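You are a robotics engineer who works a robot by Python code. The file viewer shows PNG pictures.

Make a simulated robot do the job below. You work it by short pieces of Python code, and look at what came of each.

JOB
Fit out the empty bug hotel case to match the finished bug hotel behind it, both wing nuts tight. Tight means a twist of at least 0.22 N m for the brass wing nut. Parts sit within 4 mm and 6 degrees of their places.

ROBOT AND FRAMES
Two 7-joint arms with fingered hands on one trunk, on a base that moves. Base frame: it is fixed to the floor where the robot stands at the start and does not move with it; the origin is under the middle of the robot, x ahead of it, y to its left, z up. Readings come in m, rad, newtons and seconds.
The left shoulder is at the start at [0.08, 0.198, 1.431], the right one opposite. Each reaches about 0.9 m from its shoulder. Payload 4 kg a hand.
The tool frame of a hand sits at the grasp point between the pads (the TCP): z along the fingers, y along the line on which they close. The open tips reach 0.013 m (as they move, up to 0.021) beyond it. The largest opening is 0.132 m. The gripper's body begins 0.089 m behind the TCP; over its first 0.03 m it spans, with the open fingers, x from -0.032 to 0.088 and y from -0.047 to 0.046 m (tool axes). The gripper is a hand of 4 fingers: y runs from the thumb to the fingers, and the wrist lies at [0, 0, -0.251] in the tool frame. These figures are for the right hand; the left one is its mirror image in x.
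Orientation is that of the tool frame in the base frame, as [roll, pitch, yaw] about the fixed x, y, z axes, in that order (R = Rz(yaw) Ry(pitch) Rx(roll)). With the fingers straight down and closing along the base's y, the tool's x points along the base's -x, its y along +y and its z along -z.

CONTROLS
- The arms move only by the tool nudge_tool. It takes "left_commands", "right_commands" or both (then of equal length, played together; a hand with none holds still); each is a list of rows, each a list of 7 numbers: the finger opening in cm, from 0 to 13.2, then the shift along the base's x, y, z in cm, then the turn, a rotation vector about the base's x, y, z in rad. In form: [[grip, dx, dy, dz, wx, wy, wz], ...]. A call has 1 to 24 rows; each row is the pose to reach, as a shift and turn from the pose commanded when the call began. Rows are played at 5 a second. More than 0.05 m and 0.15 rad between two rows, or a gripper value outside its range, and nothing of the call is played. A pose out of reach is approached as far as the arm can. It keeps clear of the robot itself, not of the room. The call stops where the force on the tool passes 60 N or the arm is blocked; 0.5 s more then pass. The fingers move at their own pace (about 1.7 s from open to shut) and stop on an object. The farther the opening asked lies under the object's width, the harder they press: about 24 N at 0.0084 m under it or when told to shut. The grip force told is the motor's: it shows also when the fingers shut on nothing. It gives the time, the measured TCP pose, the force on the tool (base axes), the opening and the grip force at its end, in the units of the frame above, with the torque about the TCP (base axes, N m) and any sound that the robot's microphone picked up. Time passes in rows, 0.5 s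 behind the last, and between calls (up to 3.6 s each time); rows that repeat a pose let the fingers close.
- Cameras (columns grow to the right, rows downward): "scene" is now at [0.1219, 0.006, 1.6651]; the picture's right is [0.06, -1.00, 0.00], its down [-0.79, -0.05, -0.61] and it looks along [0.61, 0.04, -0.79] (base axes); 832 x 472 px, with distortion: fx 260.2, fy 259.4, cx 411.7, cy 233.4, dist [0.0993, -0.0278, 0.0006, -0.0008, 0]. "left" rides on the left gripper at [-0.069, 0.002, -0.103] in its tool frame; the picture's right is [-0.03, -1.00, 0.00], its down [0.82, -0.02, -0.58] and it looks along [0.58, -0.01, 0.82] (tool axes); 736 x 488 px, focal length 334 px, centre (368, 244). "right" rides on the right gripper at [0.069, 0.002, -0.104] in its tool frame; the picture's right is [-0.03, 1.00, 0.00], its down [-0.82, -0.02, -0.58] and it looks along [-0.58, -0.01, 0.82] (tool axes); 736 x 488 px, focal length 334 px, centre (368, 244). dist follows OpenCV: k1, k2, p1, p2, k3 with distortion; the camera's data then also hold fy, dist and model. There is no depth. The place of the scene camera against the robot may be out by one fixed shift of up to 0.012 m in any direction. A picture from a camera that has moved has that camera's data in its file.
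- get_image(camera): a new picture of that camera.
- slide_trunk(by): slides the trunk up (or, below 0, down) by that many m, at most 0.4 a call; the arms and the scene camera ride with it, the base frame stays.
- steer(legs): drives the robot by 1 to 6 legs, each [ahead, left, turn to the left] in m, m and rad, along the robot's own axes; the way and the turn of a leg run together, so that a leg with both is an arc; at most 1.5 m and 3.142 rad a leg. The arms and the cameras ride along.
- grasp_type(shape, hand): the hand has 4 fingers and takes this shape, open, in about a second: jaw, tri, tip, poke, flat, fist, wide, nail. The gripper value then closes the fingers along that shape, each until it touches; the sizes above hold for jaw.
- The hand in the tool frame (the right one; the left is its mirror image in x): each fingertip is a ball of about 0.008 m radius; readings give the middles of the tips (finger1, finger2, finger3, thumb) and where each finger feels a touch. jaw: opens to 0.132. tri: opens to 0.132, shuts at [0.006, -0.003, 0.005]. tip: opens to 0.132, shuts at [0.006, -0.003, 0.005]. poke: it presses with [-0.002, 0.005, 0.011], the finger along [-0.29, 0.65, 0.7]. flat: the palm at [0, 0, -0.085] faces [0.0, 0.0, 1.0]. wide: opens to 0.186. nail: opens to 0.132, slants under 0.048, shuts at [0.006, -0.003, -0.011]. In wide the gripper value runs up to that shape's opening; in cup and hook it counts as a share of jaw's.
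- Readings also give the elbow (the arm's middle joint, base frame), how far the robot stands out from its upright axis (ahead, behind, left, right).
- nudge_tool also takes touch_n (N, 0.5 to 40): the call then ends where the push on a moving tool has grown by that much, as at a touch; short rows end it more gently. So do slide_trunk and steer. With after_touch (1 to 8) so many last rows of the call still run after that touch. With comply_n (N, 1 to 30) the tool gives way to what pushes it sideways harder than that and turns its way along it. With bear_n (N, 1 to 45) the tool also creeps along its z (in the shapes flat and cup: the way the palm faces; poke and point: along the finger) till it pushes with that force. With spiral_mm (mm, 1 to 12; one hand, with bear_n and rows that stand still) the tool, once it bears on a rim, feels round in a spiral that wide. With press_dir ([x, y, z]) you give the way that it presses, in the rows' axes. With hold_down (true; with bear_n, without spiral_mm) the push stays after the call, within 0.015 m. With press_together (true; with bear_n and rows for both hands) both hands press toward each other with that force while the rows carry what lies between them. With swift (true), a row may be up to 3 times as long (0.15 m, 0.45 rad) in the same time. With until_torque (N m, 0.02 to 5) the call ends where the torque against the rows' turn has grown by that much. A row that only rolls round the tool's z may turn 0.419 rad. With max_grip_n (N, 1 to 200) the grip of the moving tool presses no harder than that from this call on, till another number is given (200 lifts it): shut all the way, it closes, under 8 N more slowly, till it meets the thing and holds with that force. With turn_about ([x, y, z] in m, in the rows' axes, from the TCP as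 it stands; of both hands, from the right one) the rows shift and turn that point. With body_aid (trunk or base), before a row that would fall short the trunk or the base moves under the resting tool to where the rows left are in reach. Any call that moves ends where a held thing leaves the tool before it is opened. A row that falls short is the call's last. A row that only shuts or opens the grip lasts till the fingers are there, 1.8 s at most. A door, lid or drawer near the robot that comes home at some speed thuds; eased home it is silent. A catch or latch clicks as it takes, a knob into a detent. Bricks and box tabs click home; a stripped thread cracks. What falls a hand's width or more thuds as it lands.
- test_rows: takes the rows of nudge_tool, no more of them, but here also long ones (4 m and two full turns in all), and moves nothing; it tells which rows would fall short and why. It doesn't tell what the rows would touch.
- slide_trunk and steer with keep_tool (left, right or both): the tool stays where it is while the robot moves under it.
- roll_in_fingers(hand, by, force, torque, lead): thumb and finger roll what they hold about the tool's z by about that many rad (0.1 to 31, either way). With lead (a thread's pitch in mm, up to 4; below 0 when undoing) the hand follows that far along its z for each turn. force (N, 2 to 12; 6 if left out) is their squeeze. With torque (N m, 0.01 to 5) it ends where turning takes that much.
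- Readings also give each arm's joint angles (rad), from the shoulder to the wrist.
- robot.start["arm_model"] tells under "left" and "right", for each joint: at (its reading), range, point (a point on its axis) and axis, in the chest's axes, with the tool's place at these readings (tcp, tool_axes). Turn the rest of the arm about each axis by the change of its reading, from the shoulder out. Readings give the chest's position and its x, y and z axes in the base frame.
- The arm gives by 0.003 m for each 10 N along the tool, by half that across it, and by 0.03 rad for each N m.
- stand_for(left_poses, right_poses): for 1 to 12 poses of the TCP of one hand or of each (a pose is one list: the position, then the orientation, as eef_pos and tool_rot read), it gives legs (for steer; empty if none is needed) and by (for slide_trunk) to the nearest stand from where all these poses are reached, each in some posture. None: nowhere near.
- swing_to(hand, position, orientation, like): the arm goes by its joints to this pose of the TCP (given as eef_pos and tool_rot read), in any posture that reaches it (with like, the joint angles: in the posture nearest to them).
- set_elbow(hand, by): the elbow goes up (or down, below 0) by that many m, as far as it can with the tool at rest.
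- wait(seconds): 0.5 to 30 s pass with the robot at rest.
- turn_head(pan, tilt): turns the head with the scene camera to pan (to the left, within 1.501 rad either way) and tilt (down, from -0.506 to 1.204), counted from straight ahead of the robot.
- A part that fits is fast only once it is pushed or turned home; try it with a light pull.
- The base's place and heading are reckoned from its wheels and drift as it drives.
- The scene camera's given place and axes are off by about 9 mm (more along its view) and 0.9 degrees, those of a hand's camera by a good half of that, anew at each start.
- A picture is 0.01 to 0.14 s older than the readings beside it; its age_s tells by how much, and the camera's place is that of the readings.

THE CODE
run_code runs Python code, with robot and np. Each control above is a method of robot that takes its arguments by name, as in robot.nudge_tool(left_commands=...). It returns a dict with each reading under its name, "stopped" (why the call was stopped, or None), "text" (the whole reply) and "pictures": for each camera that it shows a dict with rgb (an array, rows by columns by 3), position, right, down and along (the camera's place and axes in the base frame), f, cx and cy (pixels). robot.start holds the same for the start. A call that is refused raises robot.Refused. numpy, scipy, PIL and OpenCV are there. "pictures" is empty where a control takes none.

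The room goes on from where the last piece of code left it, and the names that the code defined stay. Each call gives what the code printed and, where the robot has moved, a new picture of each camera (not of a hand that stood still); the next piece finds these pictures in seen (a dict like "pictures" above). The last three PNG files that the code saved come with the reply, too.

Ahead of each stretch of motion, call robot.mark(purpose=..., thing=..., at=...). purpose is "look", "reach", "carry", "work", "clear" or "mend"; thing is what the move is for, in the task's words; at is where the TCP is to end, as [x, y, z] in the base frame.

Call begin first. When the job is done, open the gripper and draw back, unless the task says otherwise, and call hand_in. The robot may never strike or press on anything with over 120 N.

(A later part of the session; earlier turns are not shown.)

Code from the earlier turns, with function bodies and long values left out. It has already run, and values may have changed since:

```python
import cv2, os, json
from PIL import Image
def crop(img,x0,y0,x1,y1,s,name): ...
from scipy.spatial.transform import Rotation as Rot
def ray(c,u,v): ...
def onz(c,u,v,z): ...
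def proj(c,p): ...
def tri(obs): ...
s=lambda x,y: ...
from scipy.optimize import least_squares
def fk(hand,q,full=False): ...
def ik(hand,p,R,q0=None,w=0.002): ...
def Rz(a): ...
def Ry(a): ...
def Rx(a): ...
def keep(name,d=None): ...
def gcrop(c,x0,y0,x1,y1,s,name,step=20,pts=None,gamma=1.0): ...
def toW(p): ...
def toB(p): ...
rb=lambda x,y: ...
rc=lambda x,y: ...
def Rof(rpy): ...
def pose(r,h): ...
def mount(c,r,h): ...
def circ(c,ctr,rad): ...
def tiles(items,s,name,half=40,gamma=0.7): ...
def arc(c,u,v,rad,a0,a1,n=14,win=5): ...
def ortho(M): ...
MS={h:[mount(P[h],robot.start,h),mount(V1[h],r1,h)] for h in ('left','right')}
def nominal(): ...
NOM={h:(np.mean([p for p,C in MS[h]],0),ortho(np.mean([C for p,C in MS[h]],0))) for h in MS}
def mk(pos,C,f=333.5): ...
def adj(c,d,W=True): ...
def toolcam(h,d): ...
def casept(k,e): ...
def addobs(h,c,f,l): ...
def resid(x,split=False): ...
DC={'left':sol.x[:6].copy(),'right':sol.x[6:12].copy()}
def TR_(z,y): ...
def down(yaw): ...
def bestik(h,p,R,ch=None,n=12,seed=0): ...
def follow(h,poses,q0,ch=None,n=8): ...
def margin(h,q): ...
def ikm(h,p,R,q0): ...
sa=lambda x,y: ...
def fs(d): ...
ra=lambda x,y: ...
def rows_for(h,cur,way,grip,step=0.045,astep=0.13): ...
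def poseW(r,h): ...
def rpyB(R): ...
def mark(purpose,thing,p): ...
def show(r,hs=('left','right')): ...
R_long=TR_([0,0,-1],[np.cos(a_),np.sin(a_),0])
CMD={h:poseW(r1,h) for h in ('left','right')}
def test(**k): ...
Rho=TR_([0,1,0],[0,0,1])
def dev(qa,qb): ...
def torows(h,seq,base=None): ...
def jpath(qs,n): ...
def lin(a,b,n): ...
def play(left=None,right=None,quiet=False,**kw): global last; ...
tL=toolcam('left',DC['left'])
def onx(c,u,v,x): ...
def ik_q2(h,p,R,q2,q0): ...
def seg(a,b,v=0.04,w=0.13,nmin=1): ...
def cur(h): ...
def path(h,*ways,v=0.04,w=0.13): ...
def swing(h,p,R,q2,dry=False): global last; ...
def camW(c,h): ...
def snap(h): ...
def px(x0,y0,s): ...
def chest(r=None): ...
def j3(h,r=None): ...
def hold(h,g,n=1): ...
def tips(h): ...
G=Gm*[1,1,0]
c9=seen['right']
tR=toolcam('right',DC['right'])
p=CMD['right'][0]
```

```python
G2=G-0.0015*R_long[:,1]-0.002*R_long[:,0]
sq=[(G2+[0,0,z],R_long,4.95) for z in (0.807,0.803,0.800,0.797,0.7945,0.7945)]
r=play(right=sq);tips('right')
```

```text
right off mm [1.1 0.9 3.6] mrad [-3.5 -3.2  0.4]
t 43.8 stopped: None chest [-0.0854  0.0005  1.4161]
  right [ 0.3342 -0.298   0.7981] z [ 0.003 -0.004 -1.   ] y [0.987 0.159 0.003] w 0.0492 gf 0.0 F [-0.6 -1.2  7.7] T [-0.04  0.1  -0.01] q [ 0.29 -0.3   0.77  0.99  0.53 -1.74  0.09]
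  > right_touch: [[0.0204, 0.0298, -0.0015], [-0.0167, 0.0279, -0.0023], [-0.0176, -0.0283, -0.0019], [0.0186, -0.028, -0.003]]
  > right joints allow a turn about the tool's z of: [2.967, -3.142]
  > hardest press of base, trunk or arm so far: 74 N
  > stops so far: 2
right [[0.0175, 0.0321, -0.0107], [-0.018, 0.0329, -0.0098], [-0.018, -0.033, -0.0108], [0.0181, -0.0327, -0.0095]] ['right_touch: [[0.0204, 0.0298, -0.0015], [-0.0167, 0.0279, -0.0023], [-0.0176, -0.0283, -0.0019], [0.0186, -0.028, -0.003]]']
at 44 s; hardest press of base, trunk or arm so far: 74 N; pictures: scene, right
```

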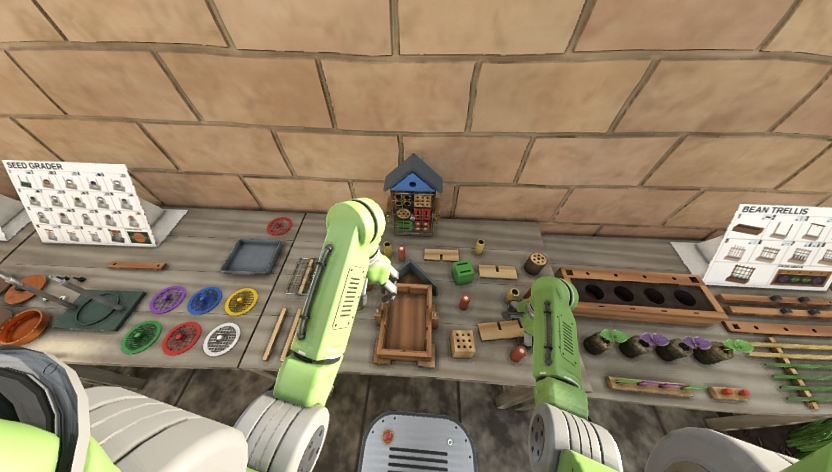

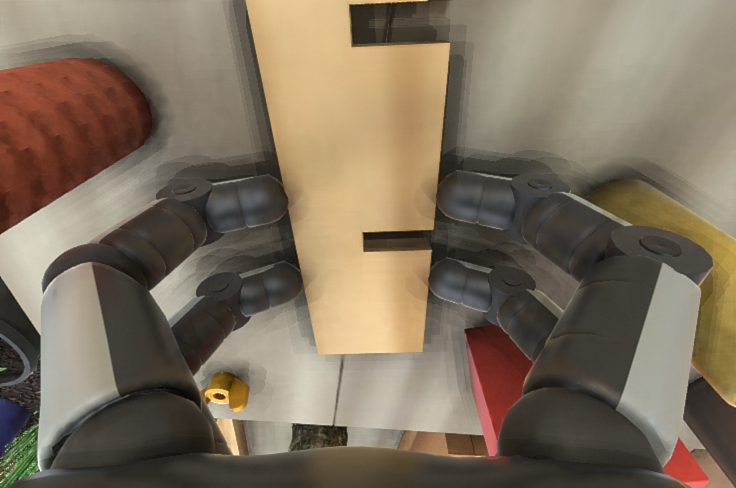

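```python
p=G2+[0,0,0.7938]
r=play(right=[(p,R_long,0)]*4,max_grip_n=6);tips('right')
```

```text
right off mm [1.  0.2 3.1] mrad [-3.4 -4.2  0.4]
t 44.8 stopped: None chest [-0.0852  0.0003  1.416 ]
  right [ 0.3341 -0.2987  0.7969] z [ 0.004 -0.003 -1.   ] y [0.987 0.159 0.004] w 0.0472 gf 6.2 F [-1.6 -0.2  6. ] T [0.02 0.03 0.02] q [ 0.29 -0.31  0.76  0.99  0.53 -1.74  0.08]
  > left_mean force: [0.24, 0.0, 0.18]
  > right_mean force: [-0.26, -0.96, 6.99]
  > right_touch: [[0.0193, 0.0255, -0.0077], [-0.0186, 0.0259, -0.0073], [-0.0184, -0.0248, -0.0078], [0.0194, -0.0262, -0.007]]
  > right joints allow a turn about the tool's z of: [2.967, -3.142]
  > hardest press of base, trunk or arm so far: 74 N
  > stops so far: 2
right [[0.0186, 0.0298, -0.0112], [-0.0186, 0.0307, -0.0112], [-0.0178, -0.03, -0.0112], [0.0185, -0.0312, -0.011]] ['right_touch: [[0.0193, 0.0255, -0.0077], [-0.0186, 0.0259, -0.0073], [-0.0184, -0.0248, -0.0078], [0.0194, -0.0262, -0.007]]']
at 45 s; hardest press of base, trunk or arm so far: 74 N; pictures: scene
```

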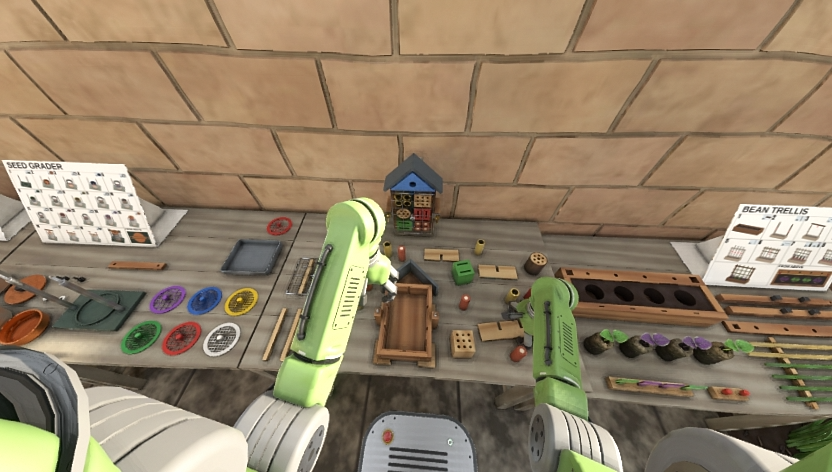

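```python
mark('carry','long divider',[0.403,0.035,0.975])
p=CMD['right'][0]
r=play(right=[(p+[0,0,z],R_long,0) for z in (0.006,0.014,0.022,0.03)]);tips('right')
```

```text
right off mm [0.7 0.3 1.2] mrad [-1.4 -3.9  0.4]
t 46.0 stopped: None chest [-0.084   0.0006  1.4165]
  right [ 0.3338 -0.2986  0.825 ] z [ 0.004 -0.001 -1.   ] y [0.987 0.159 0.004] w 0.0429 gf 5.6 F [-0.   0.5 -0.6] T [ 0.    0.   -0.02] q [ 0.29 -0.36  0.85  1.04  0.58 -1.84  0.13]
  > right_touch: [[0.0152, 0.0245, -0.0024], [-0.0212, 0.0255, -0.0033], [-0.0184, -0.0245, -0.0089], [0.0175, -0.0243, -0.0098]]
  > right joints allow a turn about the tool's z of: [2.967, -3.142]
  > hardest press of base, trunk or arm so far: 74 N
  > stops so far: 2
right [[0.0178, 0.0292, -0.0102], [-0.0177, 0.0302, -0.011], [-0.0182, -0.0302, -0.0114], [0.0178, -0.0318, -0.0107]] ['right_touch: [[0.0152, 0.0245, -0.0024], [-0.0212, 0.0255, -0.0033], [-0.0184, -0.0245, -0.0089], [0.0175, -0.0243, -0.0098]]']
at 46 s; hardest press of base, trunk or arm so far: 74 N; pictures: scene, right
```

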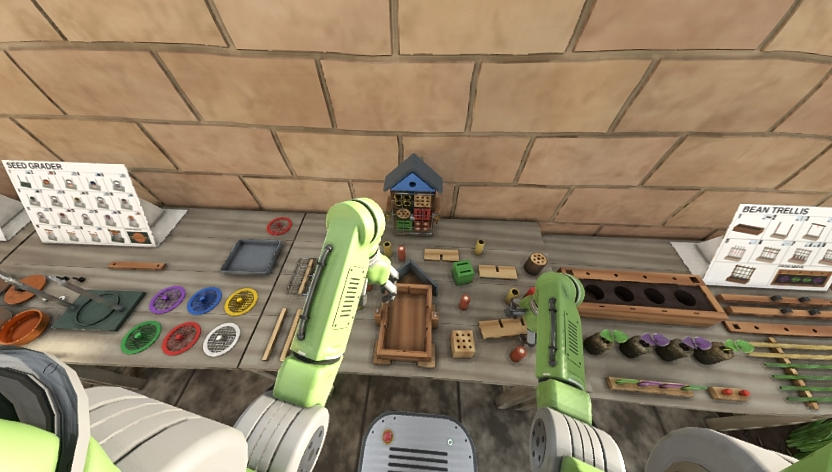

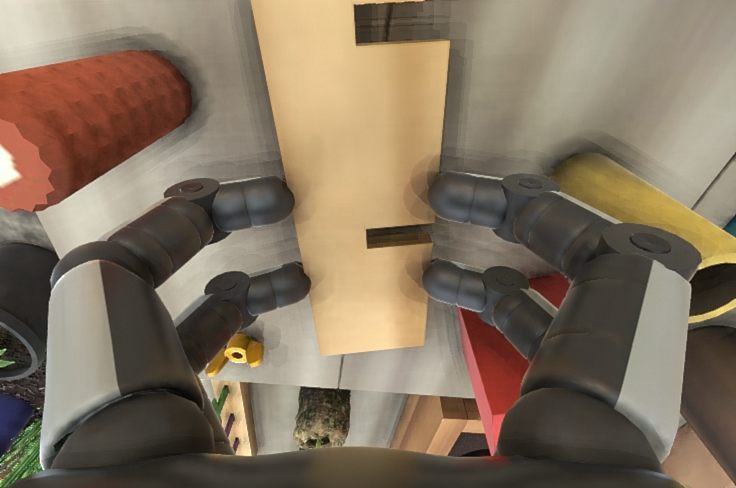

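```python
c10=snap('right');gcrop(c10,240,0,470,370,3,'a.png',step=20,gamma=0.8);gcrop(c10,280,170,460,370,6,'b.png',step=10,gamma=0.7)
```

```text
at 46 s; hardest press of base, trunk or arm so far: 74 N; pictures: a.png, b.png
```

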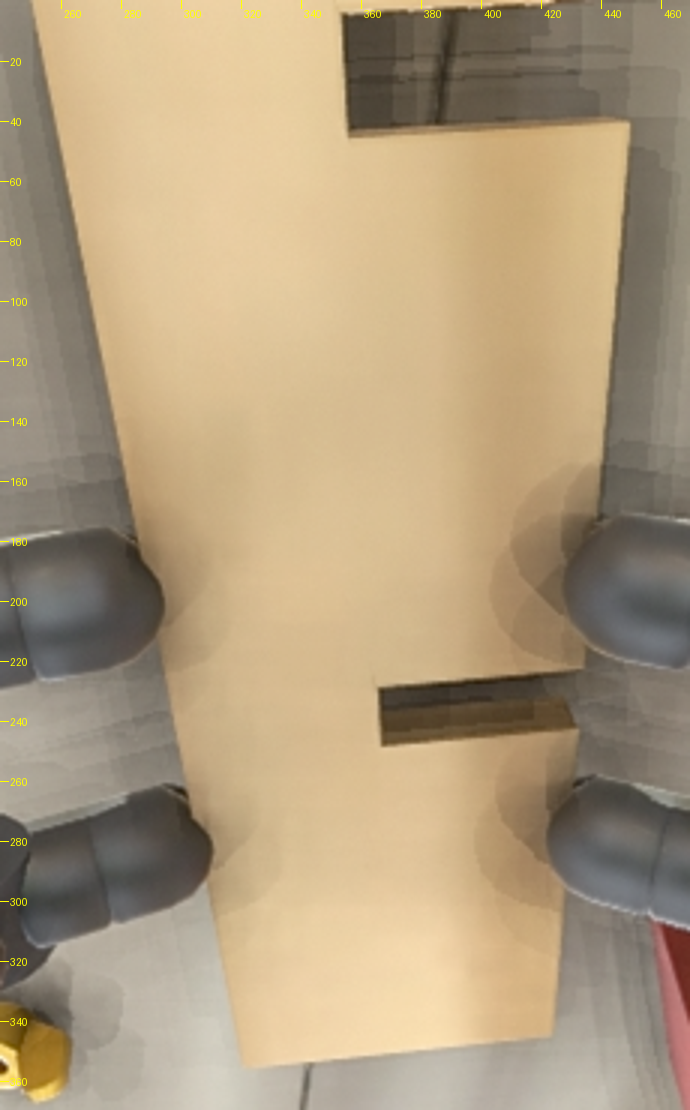

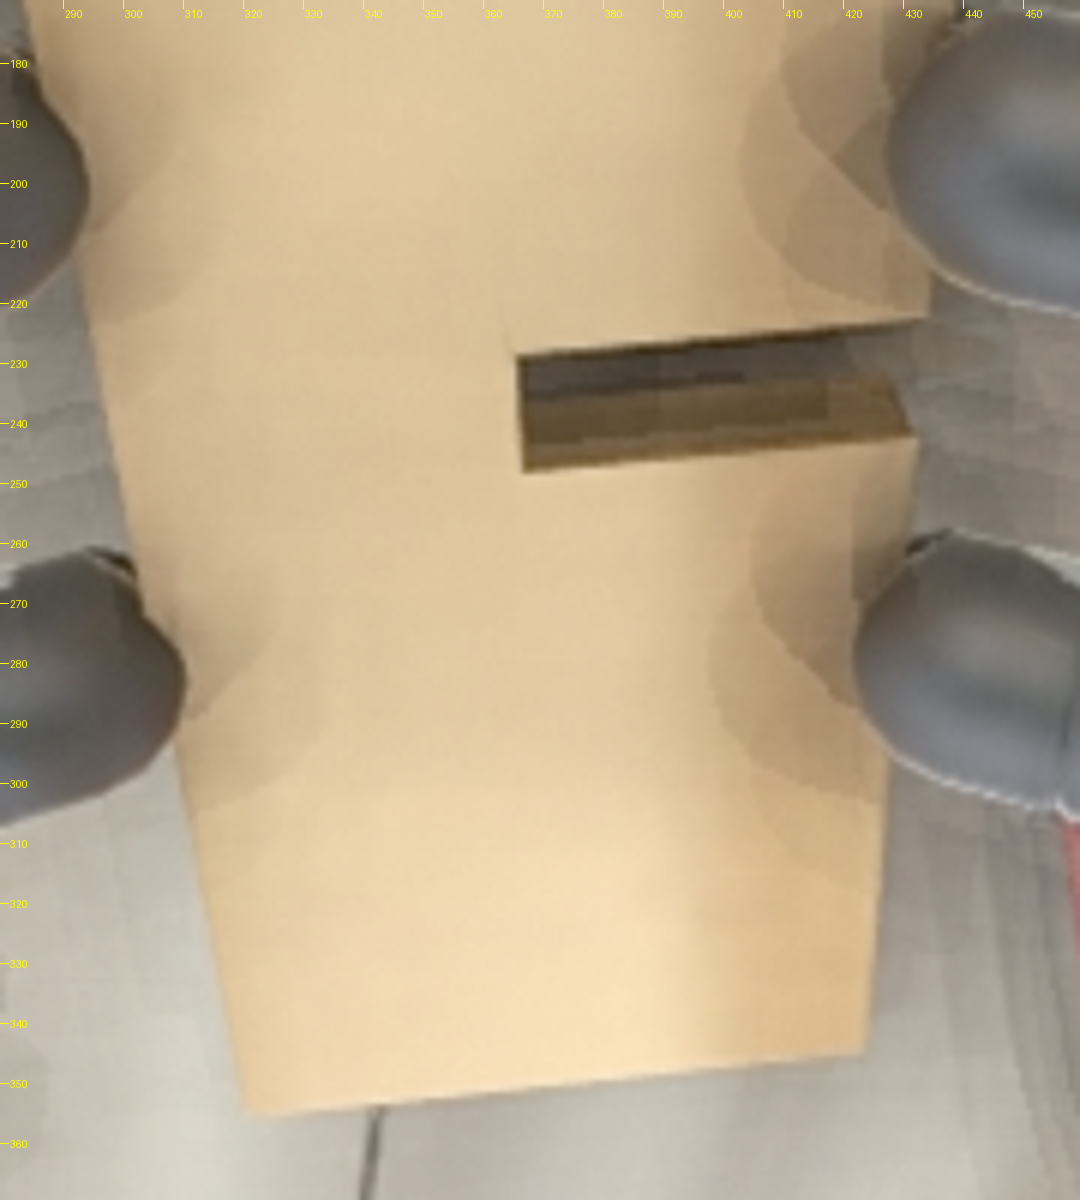

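```python
for h in MS:
    NOM[h]=(NOM[h][0],ortho(np.mean([C for p,C in MS[h]],0)))
def pnp(c,obs,lines=(),x0=None,extra=0):
    # obs: (fn(extra)->point in part frame, u, v); lines: (p0,p1,u,v)
    def f(x):
        R=Rot.from_rotvec(x[3:6]).as_matrix();o=[]
        for p,u,v in obs:
            p=p(x[6:]) if callable(p) else p
            o+=list(proj(c,R@np.array(p,float)+x[:3])[0]-[u,v])
        for p0,p1,u,v in lines:
            a,b=proj(c,[R@np.array(p0,float)+x[:3],R@np.array(p1,float)+x[:3]]);d=(b-a)/np.linalg.norm(b-a);o.append(d[0]*(v-a[1])-d[1]*(u-a[0]))
        return np.array(o)
    s_=least_squares(f,np.r_[np.zeros(6),np.zeros(extra)] if x0 is None else x0,x_scale=0.01)
    return s_.x[:3],Rot.from_rotvec(s_.x[3:6]).as_matrix(),s_.x[6:],f(s_.x)
fa=px(240,0,3);fb=px(280,170,6);tR=toolcam('right',DC['right'])
# plate frame: x along length, y toward the teal edge, z into the plate (top face at -0.004); extra: half length, slot centre, slot half width, slot bottom
T=-0.004
obs=[(lambda e:(-e[0],-.025,T),*fb(246,1117)),(lambda e:(-e[0],.025,T),*fb(865,1053)),(lambda e:(-e[1]+e[2],e[3],T),*fb(515,354)),(lambda e:(-e[1]-e[2],e[3],T),*fb(523,473)),(lambda e:(-e[1]+e[2],.025,T),*fb(929,319)),(lambda e:(-e[1]-e[2],.025,T),*fb(918,437)),
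(lambda e:(e[1]+e[2],e[3],T),*fa(342,13)),(lambda e:(e[1]-e[2],e[3],T),*fa(348,139)),(lambda e:(e[1]-e[2],.025,T),*fa(630,123))]
lines=[((-.09,-.025,T),(.04,-.025,T),*fa(32,0)),((-.09,-.025,T),(.04,-.025,T),*fa(122,460))]
t,R,e,res=pnp(tR,obs,lines,x0=np.r_[.033,0,-.004,0,0,0,.099,.033,.0045,0]);print(t,Rot.from_matrix(R).as_rotvec(degrees=True),e,res.round(1))
for x in (-.051,-.015):
    print([ (R@np.array([x,y,T])+t).round(4) for y in (-.025,.025)])
```

```text
[ 0.0328  0.0002 -0.0037] [ 5.5413 -0.0965 -0.7966] [ 0.0981  0.033   0.0045 -0.0002] [-0.1  0.1  0.1 -0.   0.2 -0.1 -0.1  0.1 -0.2 -0.2 -0.1  0.2 -0.2  0.1  0.1 -0.   0.1 -0.1  0.1 -0.2]
[array([-0.0185, -0.0236, -0.0101]), array([-0.0178,  0.0262, -0.0053])]
[array([ 0.0175, -0.0241, -0.0101]), array([ 0.0182,  0.0257, -0.0053])]
at 46 s; hardest press of base, trunk or arm so far: 74 N; pictures: none, as the robot has not moved
```

```python
def track(ca,cb,pts,win=9):
    ga=cv2.cvtColor(ca['rgb'],cv2.COLOR_RGB2GRAY);gb=cv2.cvtColor(cb['rgb'],cv2.COLOR_RGB2GRAY)
    ga=(ga*(gb.mean()/ga.mean())).clip(0,255).astype(np.uint8)
    p=np.array(pts,np.float32).reshape(-1,1,2);q,st,er=cv2.calcOpticalFlowPyrLK(ga,gb,p,None,winSize=(2*win+1,2*win+1),maxLevel=1);return (q-p).reshape(-1,2)
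r=robot.wait(seconds=1.5);last=r;show(r,['right']);tips('right')
c11=snap('right');print(track(c10,c11,[o[1:] for o in obs]).round(2).tolist())
```

```text
t 47.5 stopped: None chest [-0.084   0.0006  1.4165]
  right [ 0.334  -0.2988  0.8248] z [ 0.002 -0.002 -1.   ] y [0.987 0.159 0.002] w 0.0429 gf 5.6 F [-0.6 -0.2 -0.4] T [-0.05  0.01 -0.01] q [ 0.29 -0.36  0.84  1.04  0.58 -1.84  0.13]
  > left_mean force: [0.09, 0.0, 0.0]
  > right_mean force: [0.16, -0.08, -0.5]
  > right_touch: [[0.0151, 0.024, -0.0027], [-0.021, 0.0267, -0.0028], [-0.0175, -0.0241, -0.01], [0.0191, -0.0238, -0.0096]]
  > hardest press of base, trunk or arm so far: 74 N
  > stops so far: 2
right [[0.0178, 0.0292, -0.0102], [-0.0177, 0.0302, -0.011], [-0.0182, -0.0302, -0.0114], [0.0178, -0.0318, -0.0107]] ['right_touch: [[0.0151, 0.024, -0.0027], [-0.021, 0.0267, -0.0028], [-0.0175, -0.0241, -0.01], [0.0191, -0.0238, -0.0096]]']
[[0.11999999731779099, -0.07000000029802322], [0.03999999910593033, -0.0], [0.009999999776482582, -0.0], [0.0, -0.009999999776482582], [0.019999999552965164, -0.009999999776482582], [0.05000000074505806, -0.05000000074505806], [-0.009999999776482582, -0.03999999910593033], [-0.009999999776482582, -0.0], [0.019999999552965164, -0.029999999329447746]]
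at 48 s; hardest press of base, trunk or arm so far: 74 N; pictures: scene
```

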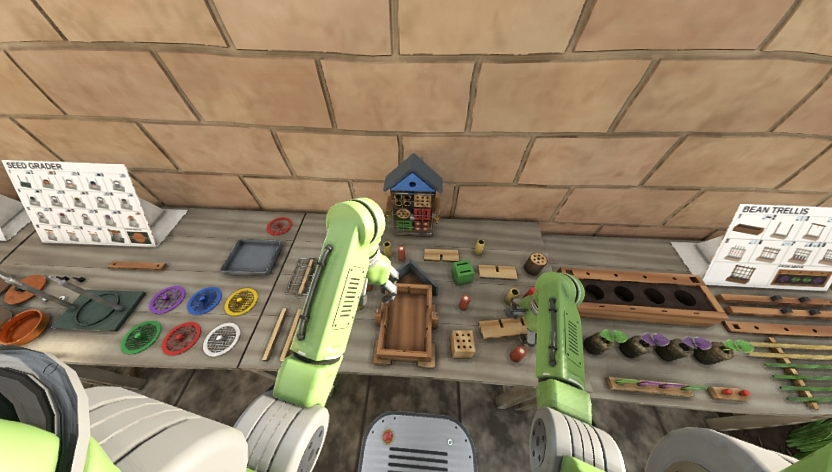

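```python
tp_t,tp_R=t.copy(),R.copy()
def ease(n):
    u=np.linspace(0,1,n+1)[1:];return u-np.sin(2*np.pi*u)/(2*np.pi)*0.7
def turn_up(p0,R0_,p1,R1_,n,g,zb=0.0):
    # yaw about the vertical and roll about the tool's x together, wrist on a straight line
    y0=np.arctan2(R0_[1,0],R0_[0,0]);y1=np.arctan2(R1_[1,0],R1_[0,0]);dy=(y1-y0+np.pi)%(2*np.pi)-np.pi
    rv=Rot.from_matrix(R0_.T@Rz(-dy)@R1_).as_rotvec();w0=p0-.251*R0_[:,2];w1=p1-.251*R1_[:,2];out=[]
    for u in ease(n):
        R_=Rz(dy*u)@R0_@Rot.from_rotvec(rv*u).as_matrix();p=w0*(1-u)+w1*u+.251*R_[:,2];p[2]=p0[2]*(1-u)+p1[2]*u+zb*np.sin(np.pi*u);out.append((p,R_,g))
    return out
def steps(h,sq):
    rows=np.array([[0]*7]+torows(h,sq));d=np.diff(rows,axis=0);return np.linalg.norm(d[:,1:4],axis=1).max().round(2),np.linalg.norm(d[:,4:],axis=1).max().round(3)
Pc=np.array([0.375,0.045,0.975]);RA=Rho@tp_R.T;pA=Pc-RA@tp_t;print(pA,RA)
p=CMD['right'][0];up=[(p+[0,0,z],R_long,0) for z in (0.012,0.035,0.06,0.08,0.095)]
r=play(right=up);tips('right')
sr=turn_up(CMD['right'][0],R_long,pA,RA,24,0,zb=0.01)
pB=Pc+[-0.062,0,0.058];p0=CMD['left'][0]
sl=[(p0+(pB-p0)*u,down(np.pi),4.0) for u in np.r_[np.zeros(12),ease(12)]]
print(steps('right',sr));test(left=sl,right=sr)
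print(np.array([s_[0] for s_ in sr[::3]]))
```

```text
[0.4078 0.0488 0.9747] [[-0.9999  0.014  -0.001 ]
 [-0.0024 -0.0965  0.9953]
 [ 0.0138  0.9952  0.0966]]
  right off mm [2.5 0.2 1.5] mrad [-1.4 -3.9  0.4]
t 49.0 stopped: None chest [-0.084   0.0006  1.4165]
  right [ 0.3356 -0.2987  0.9203] z [ 0.004 -0.001 -1.   ] y [0.987 0.159 0.004] w 0.0428 gf 5.6 F [ 0.3  0.1 -0.6] T [-0.03  0.01 -0.04] q [ 0.29 -0.5   1.12  1.12  0.75 -2.16  0.3 ]
  > right_touch: [[0.0133, 0.0243, -0.0029], [-0.0216, 0.026, -0.0032], [-0.0181, -0.0246, -0.009], [0.0185, -0.0249, -0.0087]]
  > right joints allow a turn about the tool's z of: [2.793, -3.491]
  > hardest press of base, trunk or arm so far: 74 N
  > stops so far: 2
right [[0.0178, 0.0292, -0.0102], [-0.0177, 0.0302, -0.011], [-0.0182, -0.0302, -0.0114], [0.0183, -0.0293, -0.0101]] ['right_touch: [[0.0133, 0.0243, -0.0029], [-0.0216, 0.026, -0.0032], [-0.0181, -0.0246, -0.009], [0.0185, -0.0249, -0.0087]]']
(np.float64(3.53), np.float64(0.154))
every row is in reach
left fingertips at the last pose, as now bent (base frame): [[0.671, 0.166, 1.029], [0.705, 0.177, 1.029], [0.69, 0.229, 1.029], [0.655, 0.22, 1.029]]
right fingertips at the last pose, as now bent (base frame): [[0.757, 0.212, 1.004], [0.792, 0.222, 1.004], [0.79, 0.227, 0.945], [0.755, 0.218, 0.945]]
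--
[[ 0.3393 -0.2967  0.9199]
 [ 0.3666 -0.2844  0.9249]
 [ 0.416  -0.2497  0.9346]
 [ 0.4712 -0.1749  0.948 ]
 [ 0.4917 -0.0747  0.9604]
 [ 0.4684  0.0026  0.9682]
 [ 0.4355  0.037   0.9722]
 [ 0.4154  0.0467  0.974 ]]
at 49 s; hardest press of base, trunk or arm so far: 74 N; pictures: scene, right
```

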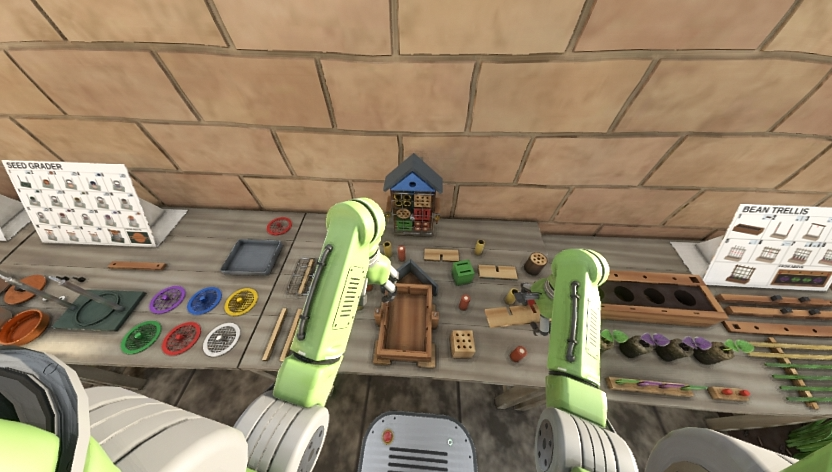

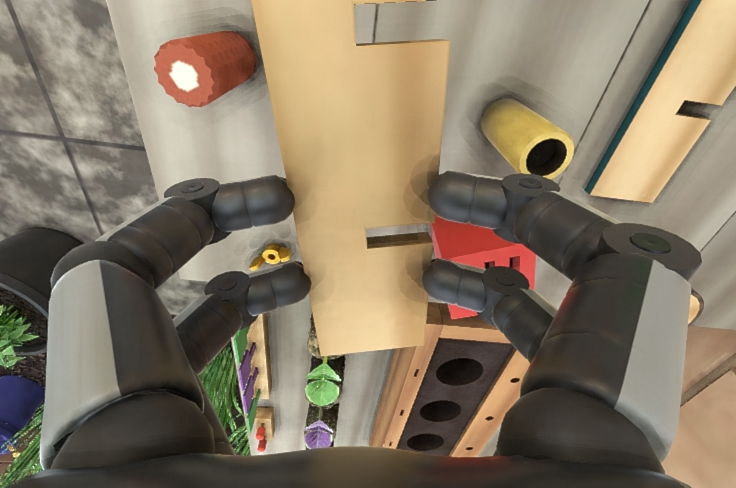

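```python
V7=keep('7');r7_=last
def ease(n,k=0.55):
    u=np.linspace(0,1,n+1)[1:];return u-np.sin(2*np.pi*u)/(2*np.pi)*k
Pc=np.array([0.375,0.045,0.992]);pA=Pc-RA@tp_t
sr=turn_up(CMD['right'][0],R_long,pA,RA,24,0,zb=0.01)
pB=Pc+[-0.062,0,0.056];p0=CMD['left'][0]
sl=[(p0+(pB-p0)*u,down(np.pi),3.6) for u in np.r_[np.zeros(12),ease(12)]]
print(steps('right',sr));test(left=sl,right=sr)
mark('carry','long divider',pA)
r=play(left=sl,right=sr);tips('right');print(j3('right'),j3('left'))
```

```text
(np.float64(3.24), np.float64(0.141))
every row is in reach
left fingertips at the last pose, as now bent (base frame): [[0.671, 0.166, 1.044], [0.705, 0.177, 1.044], [0.69, 0.229, 1.044], [0.655, 0.22, 1.044]]
right fingertips at the last pose, as now bent (base frame): [[0.757, 0.212, 1.021], [0.792, 0.222, 1.021], [0.79, 0.227, 0.962], [0.755, 0.218, 0.962]]
--
  left off mm [-0.6  0.2  1.3] mrad [ 3.6  4.  -0. ]
  right off mm [1.6 0.1 2.8] mrad [ 3.1  3.2 -3.8]
t 54.4 stopped: None chest [-0.0827  0.002   1.4137]
  left [0.3124 0.0452 1.0493] z [-0.004  0.004 -1.   ] y [-0.    -1.    -0.004] w 0.0366 gf 0.0 F [ 1.3 -0.3  0. ] T [-0.    0.02 -0.03] q [-0.45 -0.56  1.45  1.15  1.9   2.8   0.79]
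  right [0.4095 0.0489 0.9945] z [0.003 0.995 0.1  ] y [ 0.017 -0.1    0.995] w 0.0427 gf 5.8 F [ 0.4 -0.6 -0.1] T [ 0.01 -0.04  0.03] q [ 0.01  0.2   0.32  0.65  2.31 -1.98 -1.31]
  > right_touch: [[0.0141, 0.0251, -0.0029], [-0.0232, 0.0261, -0.0032], [-0.0183, -0.0238, -0.0088], [0.0187, -0.0234, -0.009]]
  > left joints allow a turn about the tool's z of: [4.014, -2.269]
  > right joints allow a turn about the tool's z of: [4.538, -1.745]
  > hardest press of base, trunk or arm so far: 74 N
  > stops so far: 2
right [[0.0183, 0.0296, -0.0112], [-0.0177, 0.0302, -0.011], [-0.018, -0.0295, -0.0117], [0.0183, -0.0293, -0.0101]] ['right_touch: [[0.0141, 0.0251, -0.0029], [-0.0232, 0.0261, -0.0032], [-0.0183, -0.0238, -0.0088], [0.0187, -0.0234, -0.009]]']
[ 0.1115 -0.1981 -0.1644] [-0.0016  0.2359 -0.1422]
at 54 s; hardest press of base, trunk or arm so far: 74 N; pictures: scene, right, left
```

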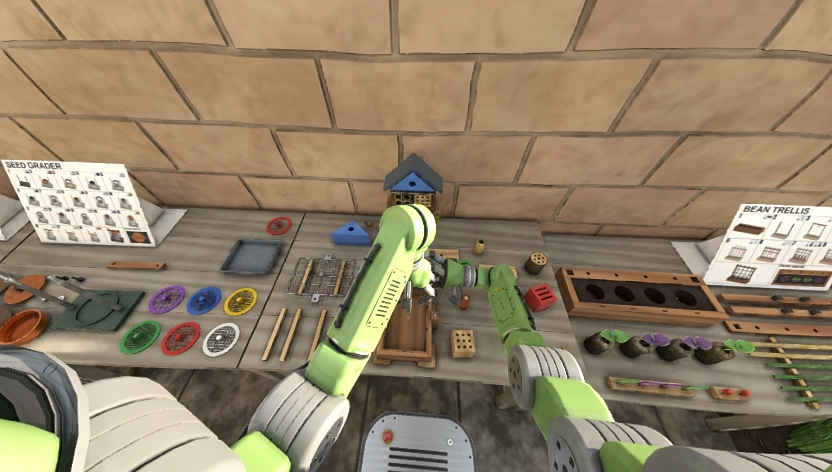

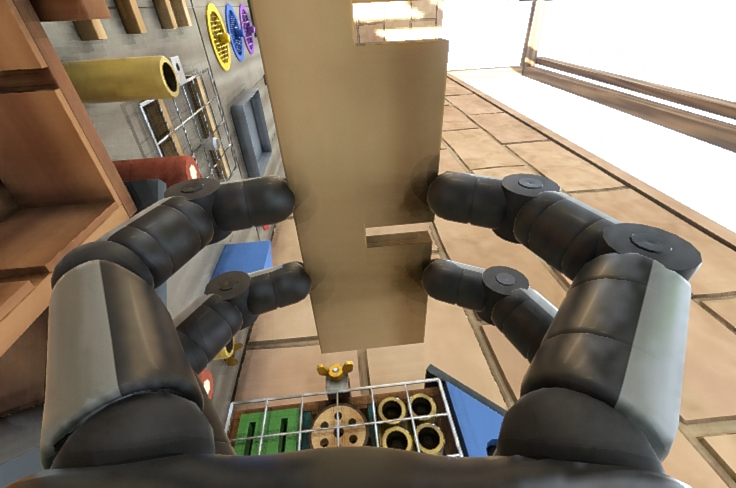

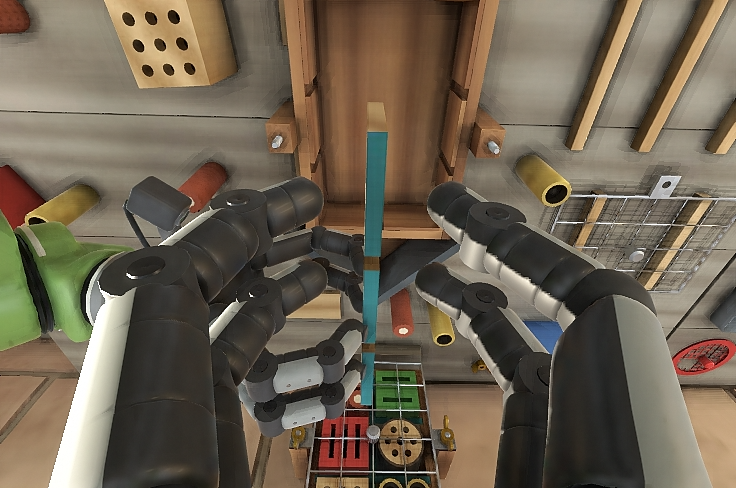

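```python
V8=keep('8');r8_=last;MS['left'].append(mount(V8['left'],last,'left'));MS['right'].append(mount(V8['right'],last,'right'))
gcrop(V8['left'],340,90,410,280,6,'a.png',step=10);gcrop(V8['left'],340,240,410,420,6,'b.png',step=10)
Image.fromarray(np.hstack([np.array(Image.open('a.png'))[:1080],np.array(Image.open('b.png'))])).save('a.png');os.remove('b.png')
```

```text
at 54 s; hardest press of base, trunk or arm so far: 74 N; pictures: a.png
```

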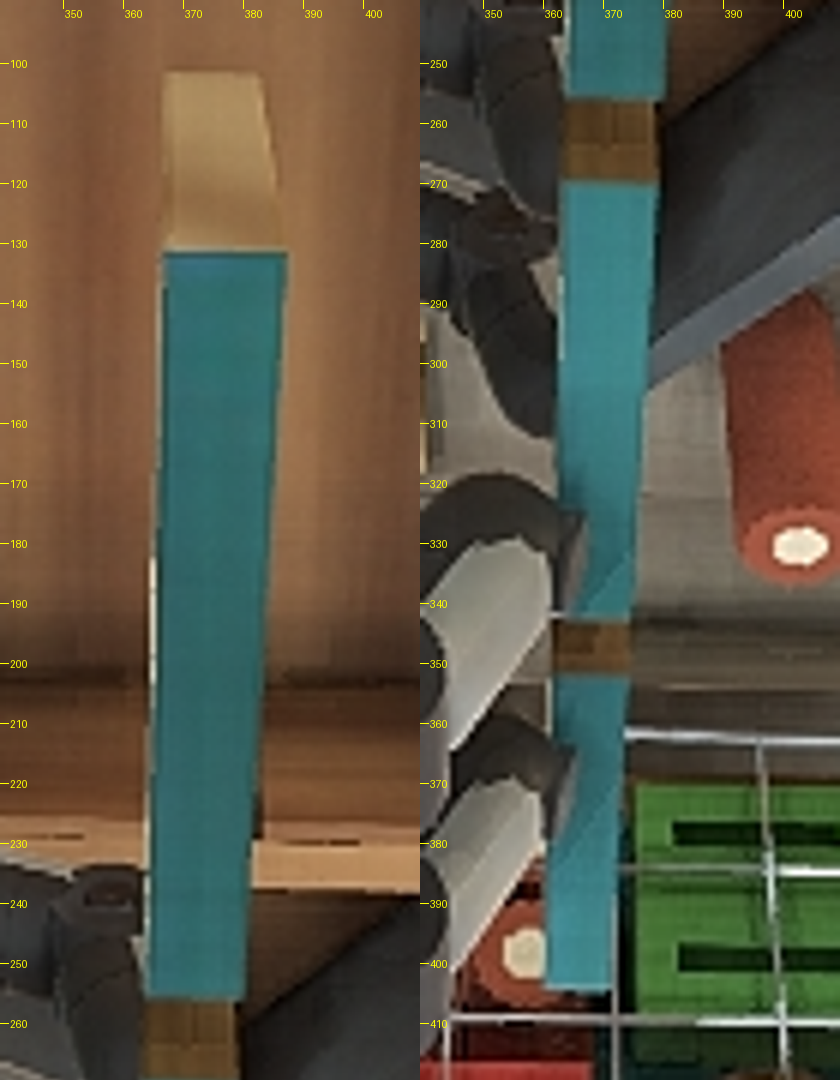

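```python
HL=0.0981
def upright_fit(c,pts,half,x0):
    # upright frame: x along the length (away from the camera), y across the thickness, z up; origin at the middle of the top edge
    obs=[(p,u,v) for p,u,v in pts]
    return pnp(c,obs,x0=x0)
fa=px(340,90,6);fb=lambda x,y:px(340,240,6)(x-420,y)
pts=[((-HL,-.004,0),*fa(163,252)),((-HL,.004,0),*fa(288,253)),((-HL,-.004,-.05),*fa(164,71)),((-HL,.004,-.05),*fa(260,72)),((-.0375,-.004,0),*fa(147,997)),((-.0375,.004,0),*fa(243,999)),
((-.0285,-.004,0),*fb(563,181)),((-.0285,.004,0),*fb(658,184)),((.0285,.004,0),*fb(631,620)),((.0375,-.004,0),*fb(553,672)),((.0375,.004,0),*fb(628,675)),((HL,-.004,0),*fb(546,988)),((HL,.004,0),*fb(611,990))]
c=camW(V8['left'],'left');t,R,e,res=pnp(c,pts,x0=np.r_[.375,.045,1.017,0,0,0]);print(t,Rot.from_matrix(R).as_rotvec(degrees=True),res.round(1))
pR,RR=poseW(last,'right');print('by right hand',pR+RR@(tp_t+tp_R@[0,.025,0]))
pL,RL=poseW(last,'left');print('left tcp',pL,'by cam',c['position']-np.array([c['right'],c['down'],c['along']]).T@np.array([tL['right'],tL['down'],tL['along']])@tL['position'])
tL=toolcam('left',DC['left']);t2,R2,e,res=pnp(tL,pts,x0=np.r_[.06,0,.03,np.pi,0,0]);print('in tool',t2,R2.round(4))
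```

```text
[0.376  0.0457 1.0173] [0.052  0.2221 0.208 ] [ 0.  -0.4 -0.1 -0.   0.2  0.  -0.1  0.3 -0.2  0.1  0.   0.1  0.1  0.2  0.   0.   0.3 -0.2 -0.1  0.2  0.2 -0.1 -0.2 -0.  -0.  -0.2]
by right hand [0.3767 0.0452 1.0199]
left tcp [0.3124 0.0452 1.0493] by cam [0.3127 0.0446 1.0495]
in tool [ 0.0635 -0.0011  0.0319] [[ 1.     -0.0037  0.0005]
 [-0.0037 -1.     -0.0015]
 [ 0.0005  0.0015 -1.    ]]
at 54 s; hardest press of base, trunk or arm so far: 74 N; pictures: none, as the robot has not moved
```

```python
p=CMD['left'][0]+[0.0015,0.001,-0.040];Rl=down(np.pi+0.003)
mark('reach','long divider',p)
sq=path('left',(p+[0,0,0.008],Rl,3.0),(p,Rl,2.0),v=0.016)
r=play(left=sq+[(p,Rl,0)]*3,max_grip_n=20);tips('left');tips('right')
```

```text
left off mm [1.3 0.1 0.9] mrad [ 2.6  5.  -2. ]
t 56.9 stopped: None chest [-0.0834  0.0013  1.4173]
  left [0.3158 0.0461 1.0089] z [-0.005  0.003 -1.   ] y [ 0.001 -1.    -0.003] w 0.0104 gf 19.9 F [0.3 0.  0.1] T [0.01 0.06 0.01] q [-0.44 -0.52  1.3   1.2   2.08  2.6   0.96]
  > left_mean force: [0.61, 0.28, -0.08]
  > left_touch: [[-0.0179, 0.0032, 0.0034], [0.0182, 0.0042, 0.0034], [0.0175, -0.0037, 0.0032], [-0.0185, -0.0041, 0.0029]]
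  > right_mean force: [-0.36, 0.15, 0.55]
  > right_touch: [[0.016, 0.0261, -0.0031], [-0.0224, 0.0262, -0.0033], [-0.0175, -0.024, -0.0091], [0.0184, -0.0239, -0.0094]]
  > left joints allow a turn about the tool's z of: [4.189, -2.269]
  > hardest press of base, trunk or arm so far: 74 N
  > stops so far: 2
left [[-0.0175, 0.0072, 0.004], [0.0184, 0.0082, 0.0025], [0.0177, -0.0091, 0.0024], [-0.018, -0.0099, 0.0034]] ['left_touch: [[-0.0179, 0.0032, 0.0034], [0.0182, 0.0042, 0.0034], [0.0175, -0.0037, 0.0032], [-0.0185, -0.0041, 0.0029]]', 'right_touch: [[0.016, 0.0261, -0.0031], [-0.0224, 0.0262, -0.0033], [-0.0175, -0.024, -0.0091], [0.0184, -0.0239, -0.0094]]']
right [[0.0183, 0.0297, -0.01], [-0.0177, 0.0302, -0.011], [-0.018, -0.0295, -0.0117], [0.0183, -0.0293, -0.0101]] ['left_touch: [[-0.0179, 0.0032, 0.0034], [0.0182, 0.0042, 0.0034], [0.0175, -0.0037, 0.0032], [-0.0185, -0.0041, 0.0029]]', 'right_touch: [[0.016, 0.0261, -0.0031], [-0.0224, 0.0262, -0.0033], [-0.0175, -0.024, -0.0091], [0.0184, -0.0239, -0.0094]]']
at 57 s; hardest press of base, trunk or arm so far: 74 N; pictures: scene, left
```

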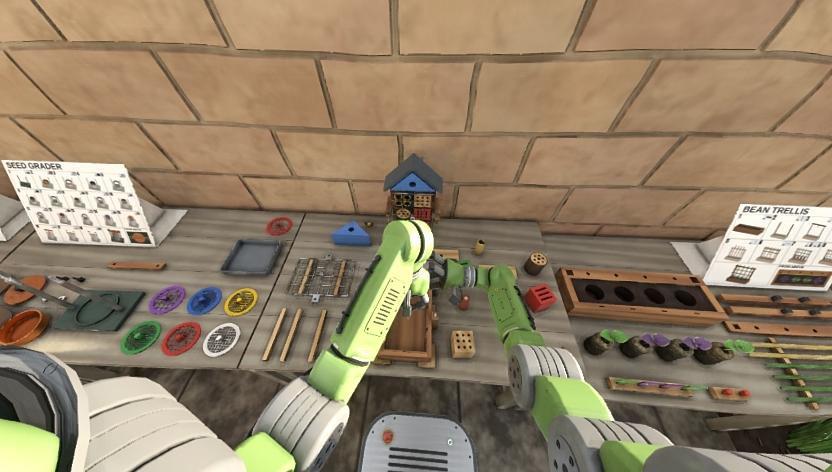

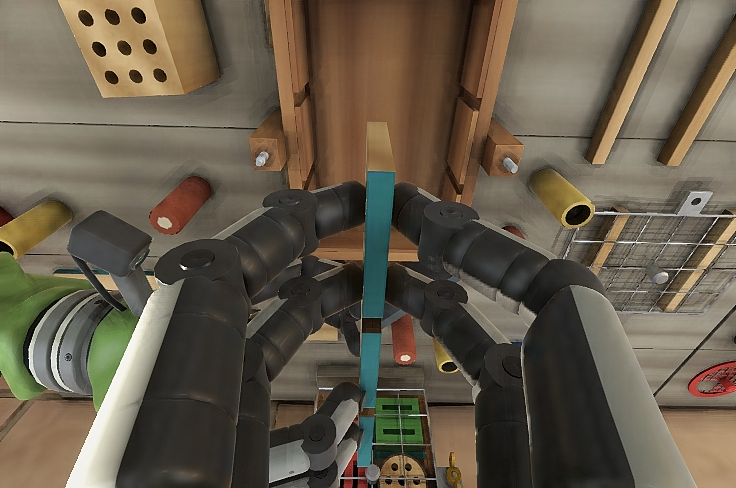

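```python
V9=keep('9');MS['left'].append(mount(V9['left'],last,'left'))
def blend(p0,R0_,p1,R1_,n,g0,g1,zb=0.0,k=0.5,wrist=True):
    # tool z on a great circle, roll spread along the way, wrist on a straight line
    z0,z1=R0_[:,2],R1_[:,2];ax=np.cross(z0,z1);an=np.arctan2(np.linalg.norm(ax),z0@z1);ax=ax/max(np.linalg.norm(ax),1e-9)
    ro=Rot.from_matrix((Rot.from_rotvec(ax*an).as_matrix()@R0_).T@R1_).as_rotvec()[2];w0=p0-.251*z0;w1=p1-.251*z1;out=[]
    for u in ease(n,k):
        R_=Rot.from_rotvec(ax*an*u).as_matrix()@R0_@Rz(ro*u);p=w0*(1-u)+w1*u+.251*R_[:,2];p[2]=p0[2]*(1-u)+p1[2]*u+zb*np.sin(np.pi*u);out.append((p,R_,g0+(g1-g0)*u))
    return out
pA,RA=CMD['right']
mark('clear','long divider',pA-0.06*RA[:,2])
r=play(right=[(pA,RA,6.0),(pA-0.008*RA[:,2],RA,6.4),(pA-0.03*RA[:,2],RA,6.4),(pA-0.05*RA[:,2],RA,6.4)]);tips('left')
RBp=TR_([0,0,-1],[1,0.012,0]);hB=np.array([0.50,-0.284,0.93])
sr=blend(*CMD['right'],hB,RBp,22,6.4,4.95,zb=0.03,k=0.4)
pL=np.array([0.3242-0.062,0.0578,0.915]);p0=CMD['left'][0]
sl=[(p0+(pL-p0)*u,down(np.pi+0.005),0) for u in np.r_[np.zeros(8),ease(14)]]
print(steps('right',sr),np.array([s_[0] for s_ in sr[::3]]));test(left=sl,right=sr)
```

```text
right off mm [ 0.1  1.5 -0.4] mrad [ 2.1  4.2 -4.8]
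t 59.4 stopped: None chest [-0.0834  0.0013  1.4173]
  right [0.408  0.0005 0.9865] z [0.004 0.995 0.099] y [ 0.018 -0.099  0.995] w 0.0631 gf 0.1 F [ 0.9 -0.2 -0.5] T [ 0.01 -0.    0.01] q [ 0.13  0.24  0.28  0.6   2.35 -2.14 -1.25]
  > left_touch: [[-0.0184, 0.0028, 0.0025], [0.0182, 0.0036, 0.0023], [0.0184, -0.004, 0.0029], [-0.0182, -0.0047, 0.0029]]
  > right joints allow a turn about the tool's z of: [4.363, -1.745]
  > hardest press of base, trunk or arm so far: 74 N
  > stops so far: 2
left [[-0.0175, 0.0072, 0.004], [0.0184, 0.0082, 0.0025], [0.0177, -0.0091, 0.0024], [-0.018, -0.0099, 0.0034]] ['left_touch: [[-0.0184, 0.0028, 0.0025], [0.0182, 0.0036, 0.0023], [0.0184, -0.004, 0.0029], [-0.0182, -0.0047, 0.0029]]']
(np.float64(2.41), np.float64(0.145)) [[ 0.4104 -0.0011  0.9879]
 [ 0.4192 -0.0054  0.9912]
 [ 0.4318 -0.0226  0.9939]
 [ 0.448  -0.0627  0.9914]
 [ 0.4654 -0.1248  0.979 ]
 [ 0.4806 -0.191   0.9603]
 [ 0.4919 -0.2443  0.9432]
 [ 0.5    -0.284   0.93  ]]
every row is in reach
left fingertips at the last pose, as now bent (base frame): [[0.613, 0.183, 0.913], [0.648, 0.194, 0.913], [0.643, 0.21, 0.913], [0.608, 0.2, 0.913]]
right fingertips at the last pose, as now bent (base frame): [[0.986, -0.034, 0.931], [0.997, -0.068, 0.932], [0.921, -0.092, 0.931], [0.91, -0.058, 0.931]]
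--
at 59 s; hardest press of base, trunk or arm so far: 74 N; pictures: scene, right
```

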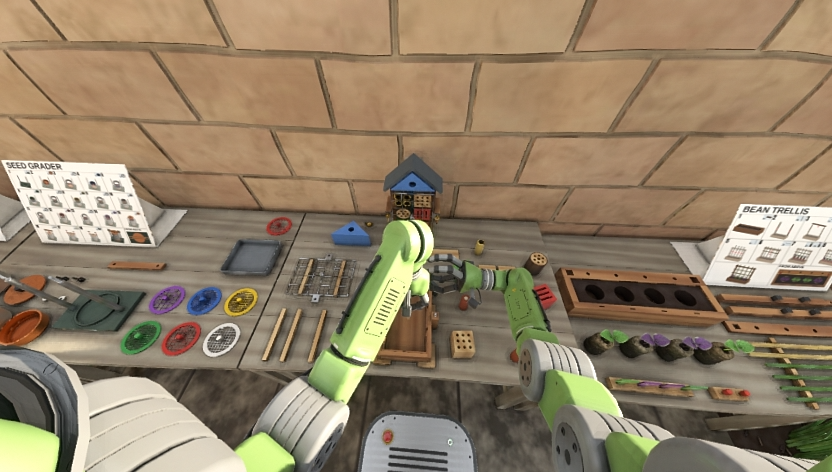

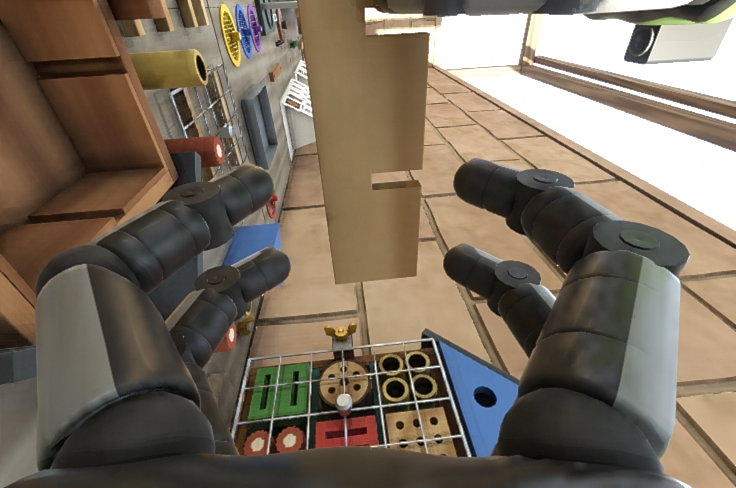

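```python
mark('carry','long divider',[0.262,0.058,0.852])
r=play(left=sl,right=sr);print(j3('right'),j3('left'))
```

```text
left off mm [-0.2  0.1  0.4] mrad [ 2.6  3.  -5. ]
  right off mm [0.5 2.7 1.8] mrad [ 2.1 -5.6  1.2]
t 64.8 stopped: None chest [-0.0832  0.001   1.4173]
  left [0.262  0.0579 0.9154] z [-0.003  0.003 -1.   ] y [-0.    -1.    -0.003] w 0.0107 gf 20.3 F [ 0.2  0.  -0.4] T [0.   0.01 0.02] q [-0.48 -0.6   0.94  1.46  2.32  2.27  1.23]
  right [ 0.5005 -0.2813  0.9318] z [ 0.006  0.002 -1.   ] y [1.    0.013 0.006] w 0.0503 gf 0.0 F [ 0.3 -0.5  0. ] T [ 0.02  0.02 -0.01] q [ 0.17  0.27  0.7   0.7   0.69 -2.05  0.51]
  > left_touch: [[-0.0189, 0.003, 0.0029], [0.0182, 0.0035, 0.003], [0.0179, -0.0046, 0.0032], [-0.0179, -0.0043, 0.0029]]
  > left joints allow a turn about the tool's z of: [4.363, -1.92]
  > right joints allow a turn about the tool's z of: [2.618, -3.491]
  > hardest press of base, trunk or arm so far: 74 N
  > stops so far: 2
[ 0.123  -0.2053 -0.1615] [-0.005   0.2411 -0.1387]
at 65 s; hardest press of base, trunk or arm so far: 74 N; pictures: scene, right, left
```

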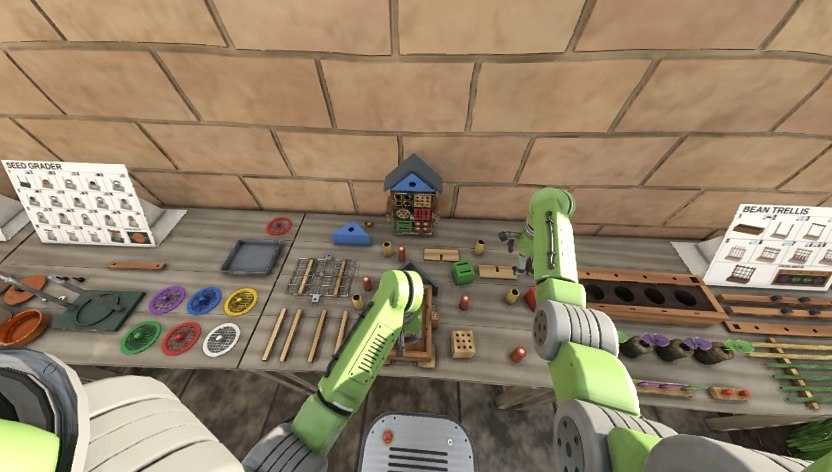

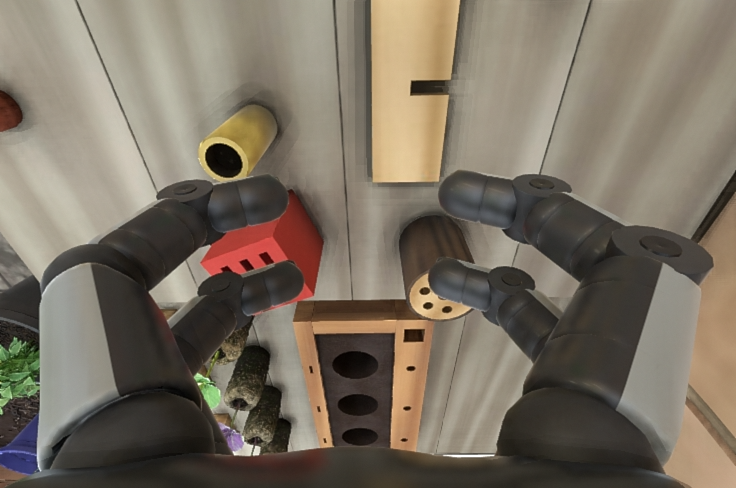

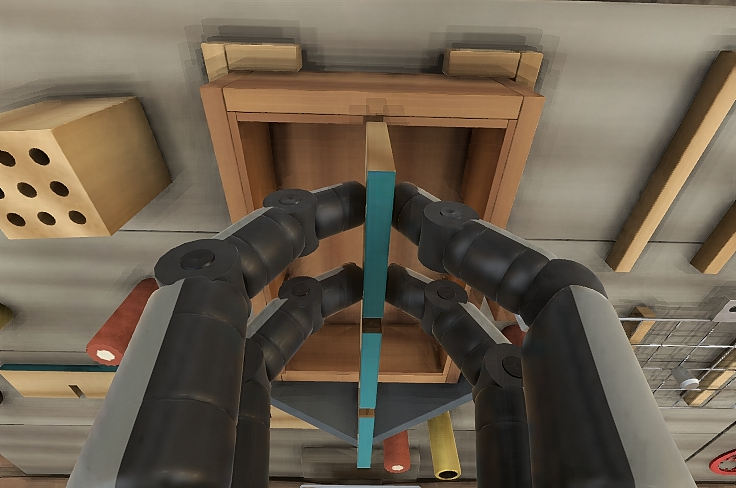

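```python
V10=keep('10');r10_=last;MS['left'].append(mount(V10['left'],last,'left'));MS['right'].append(mount(V10['right'],last,'right'))
gcrop(V10['left'],190,60,560,200,4,'a.png',step=20,gamma=0.7);gcrop(V10['left'],265,305,485,480,6,'b.png',step=10,gamma=0.7);gcrop(V10['left'],350,95,410,185,12,'c.png',step=5,gamma=0.7)
```

```text
at 65 s; hardest press of base, trunk or arm so far: 74 N; pictures: a.png, b.png, c.png
```

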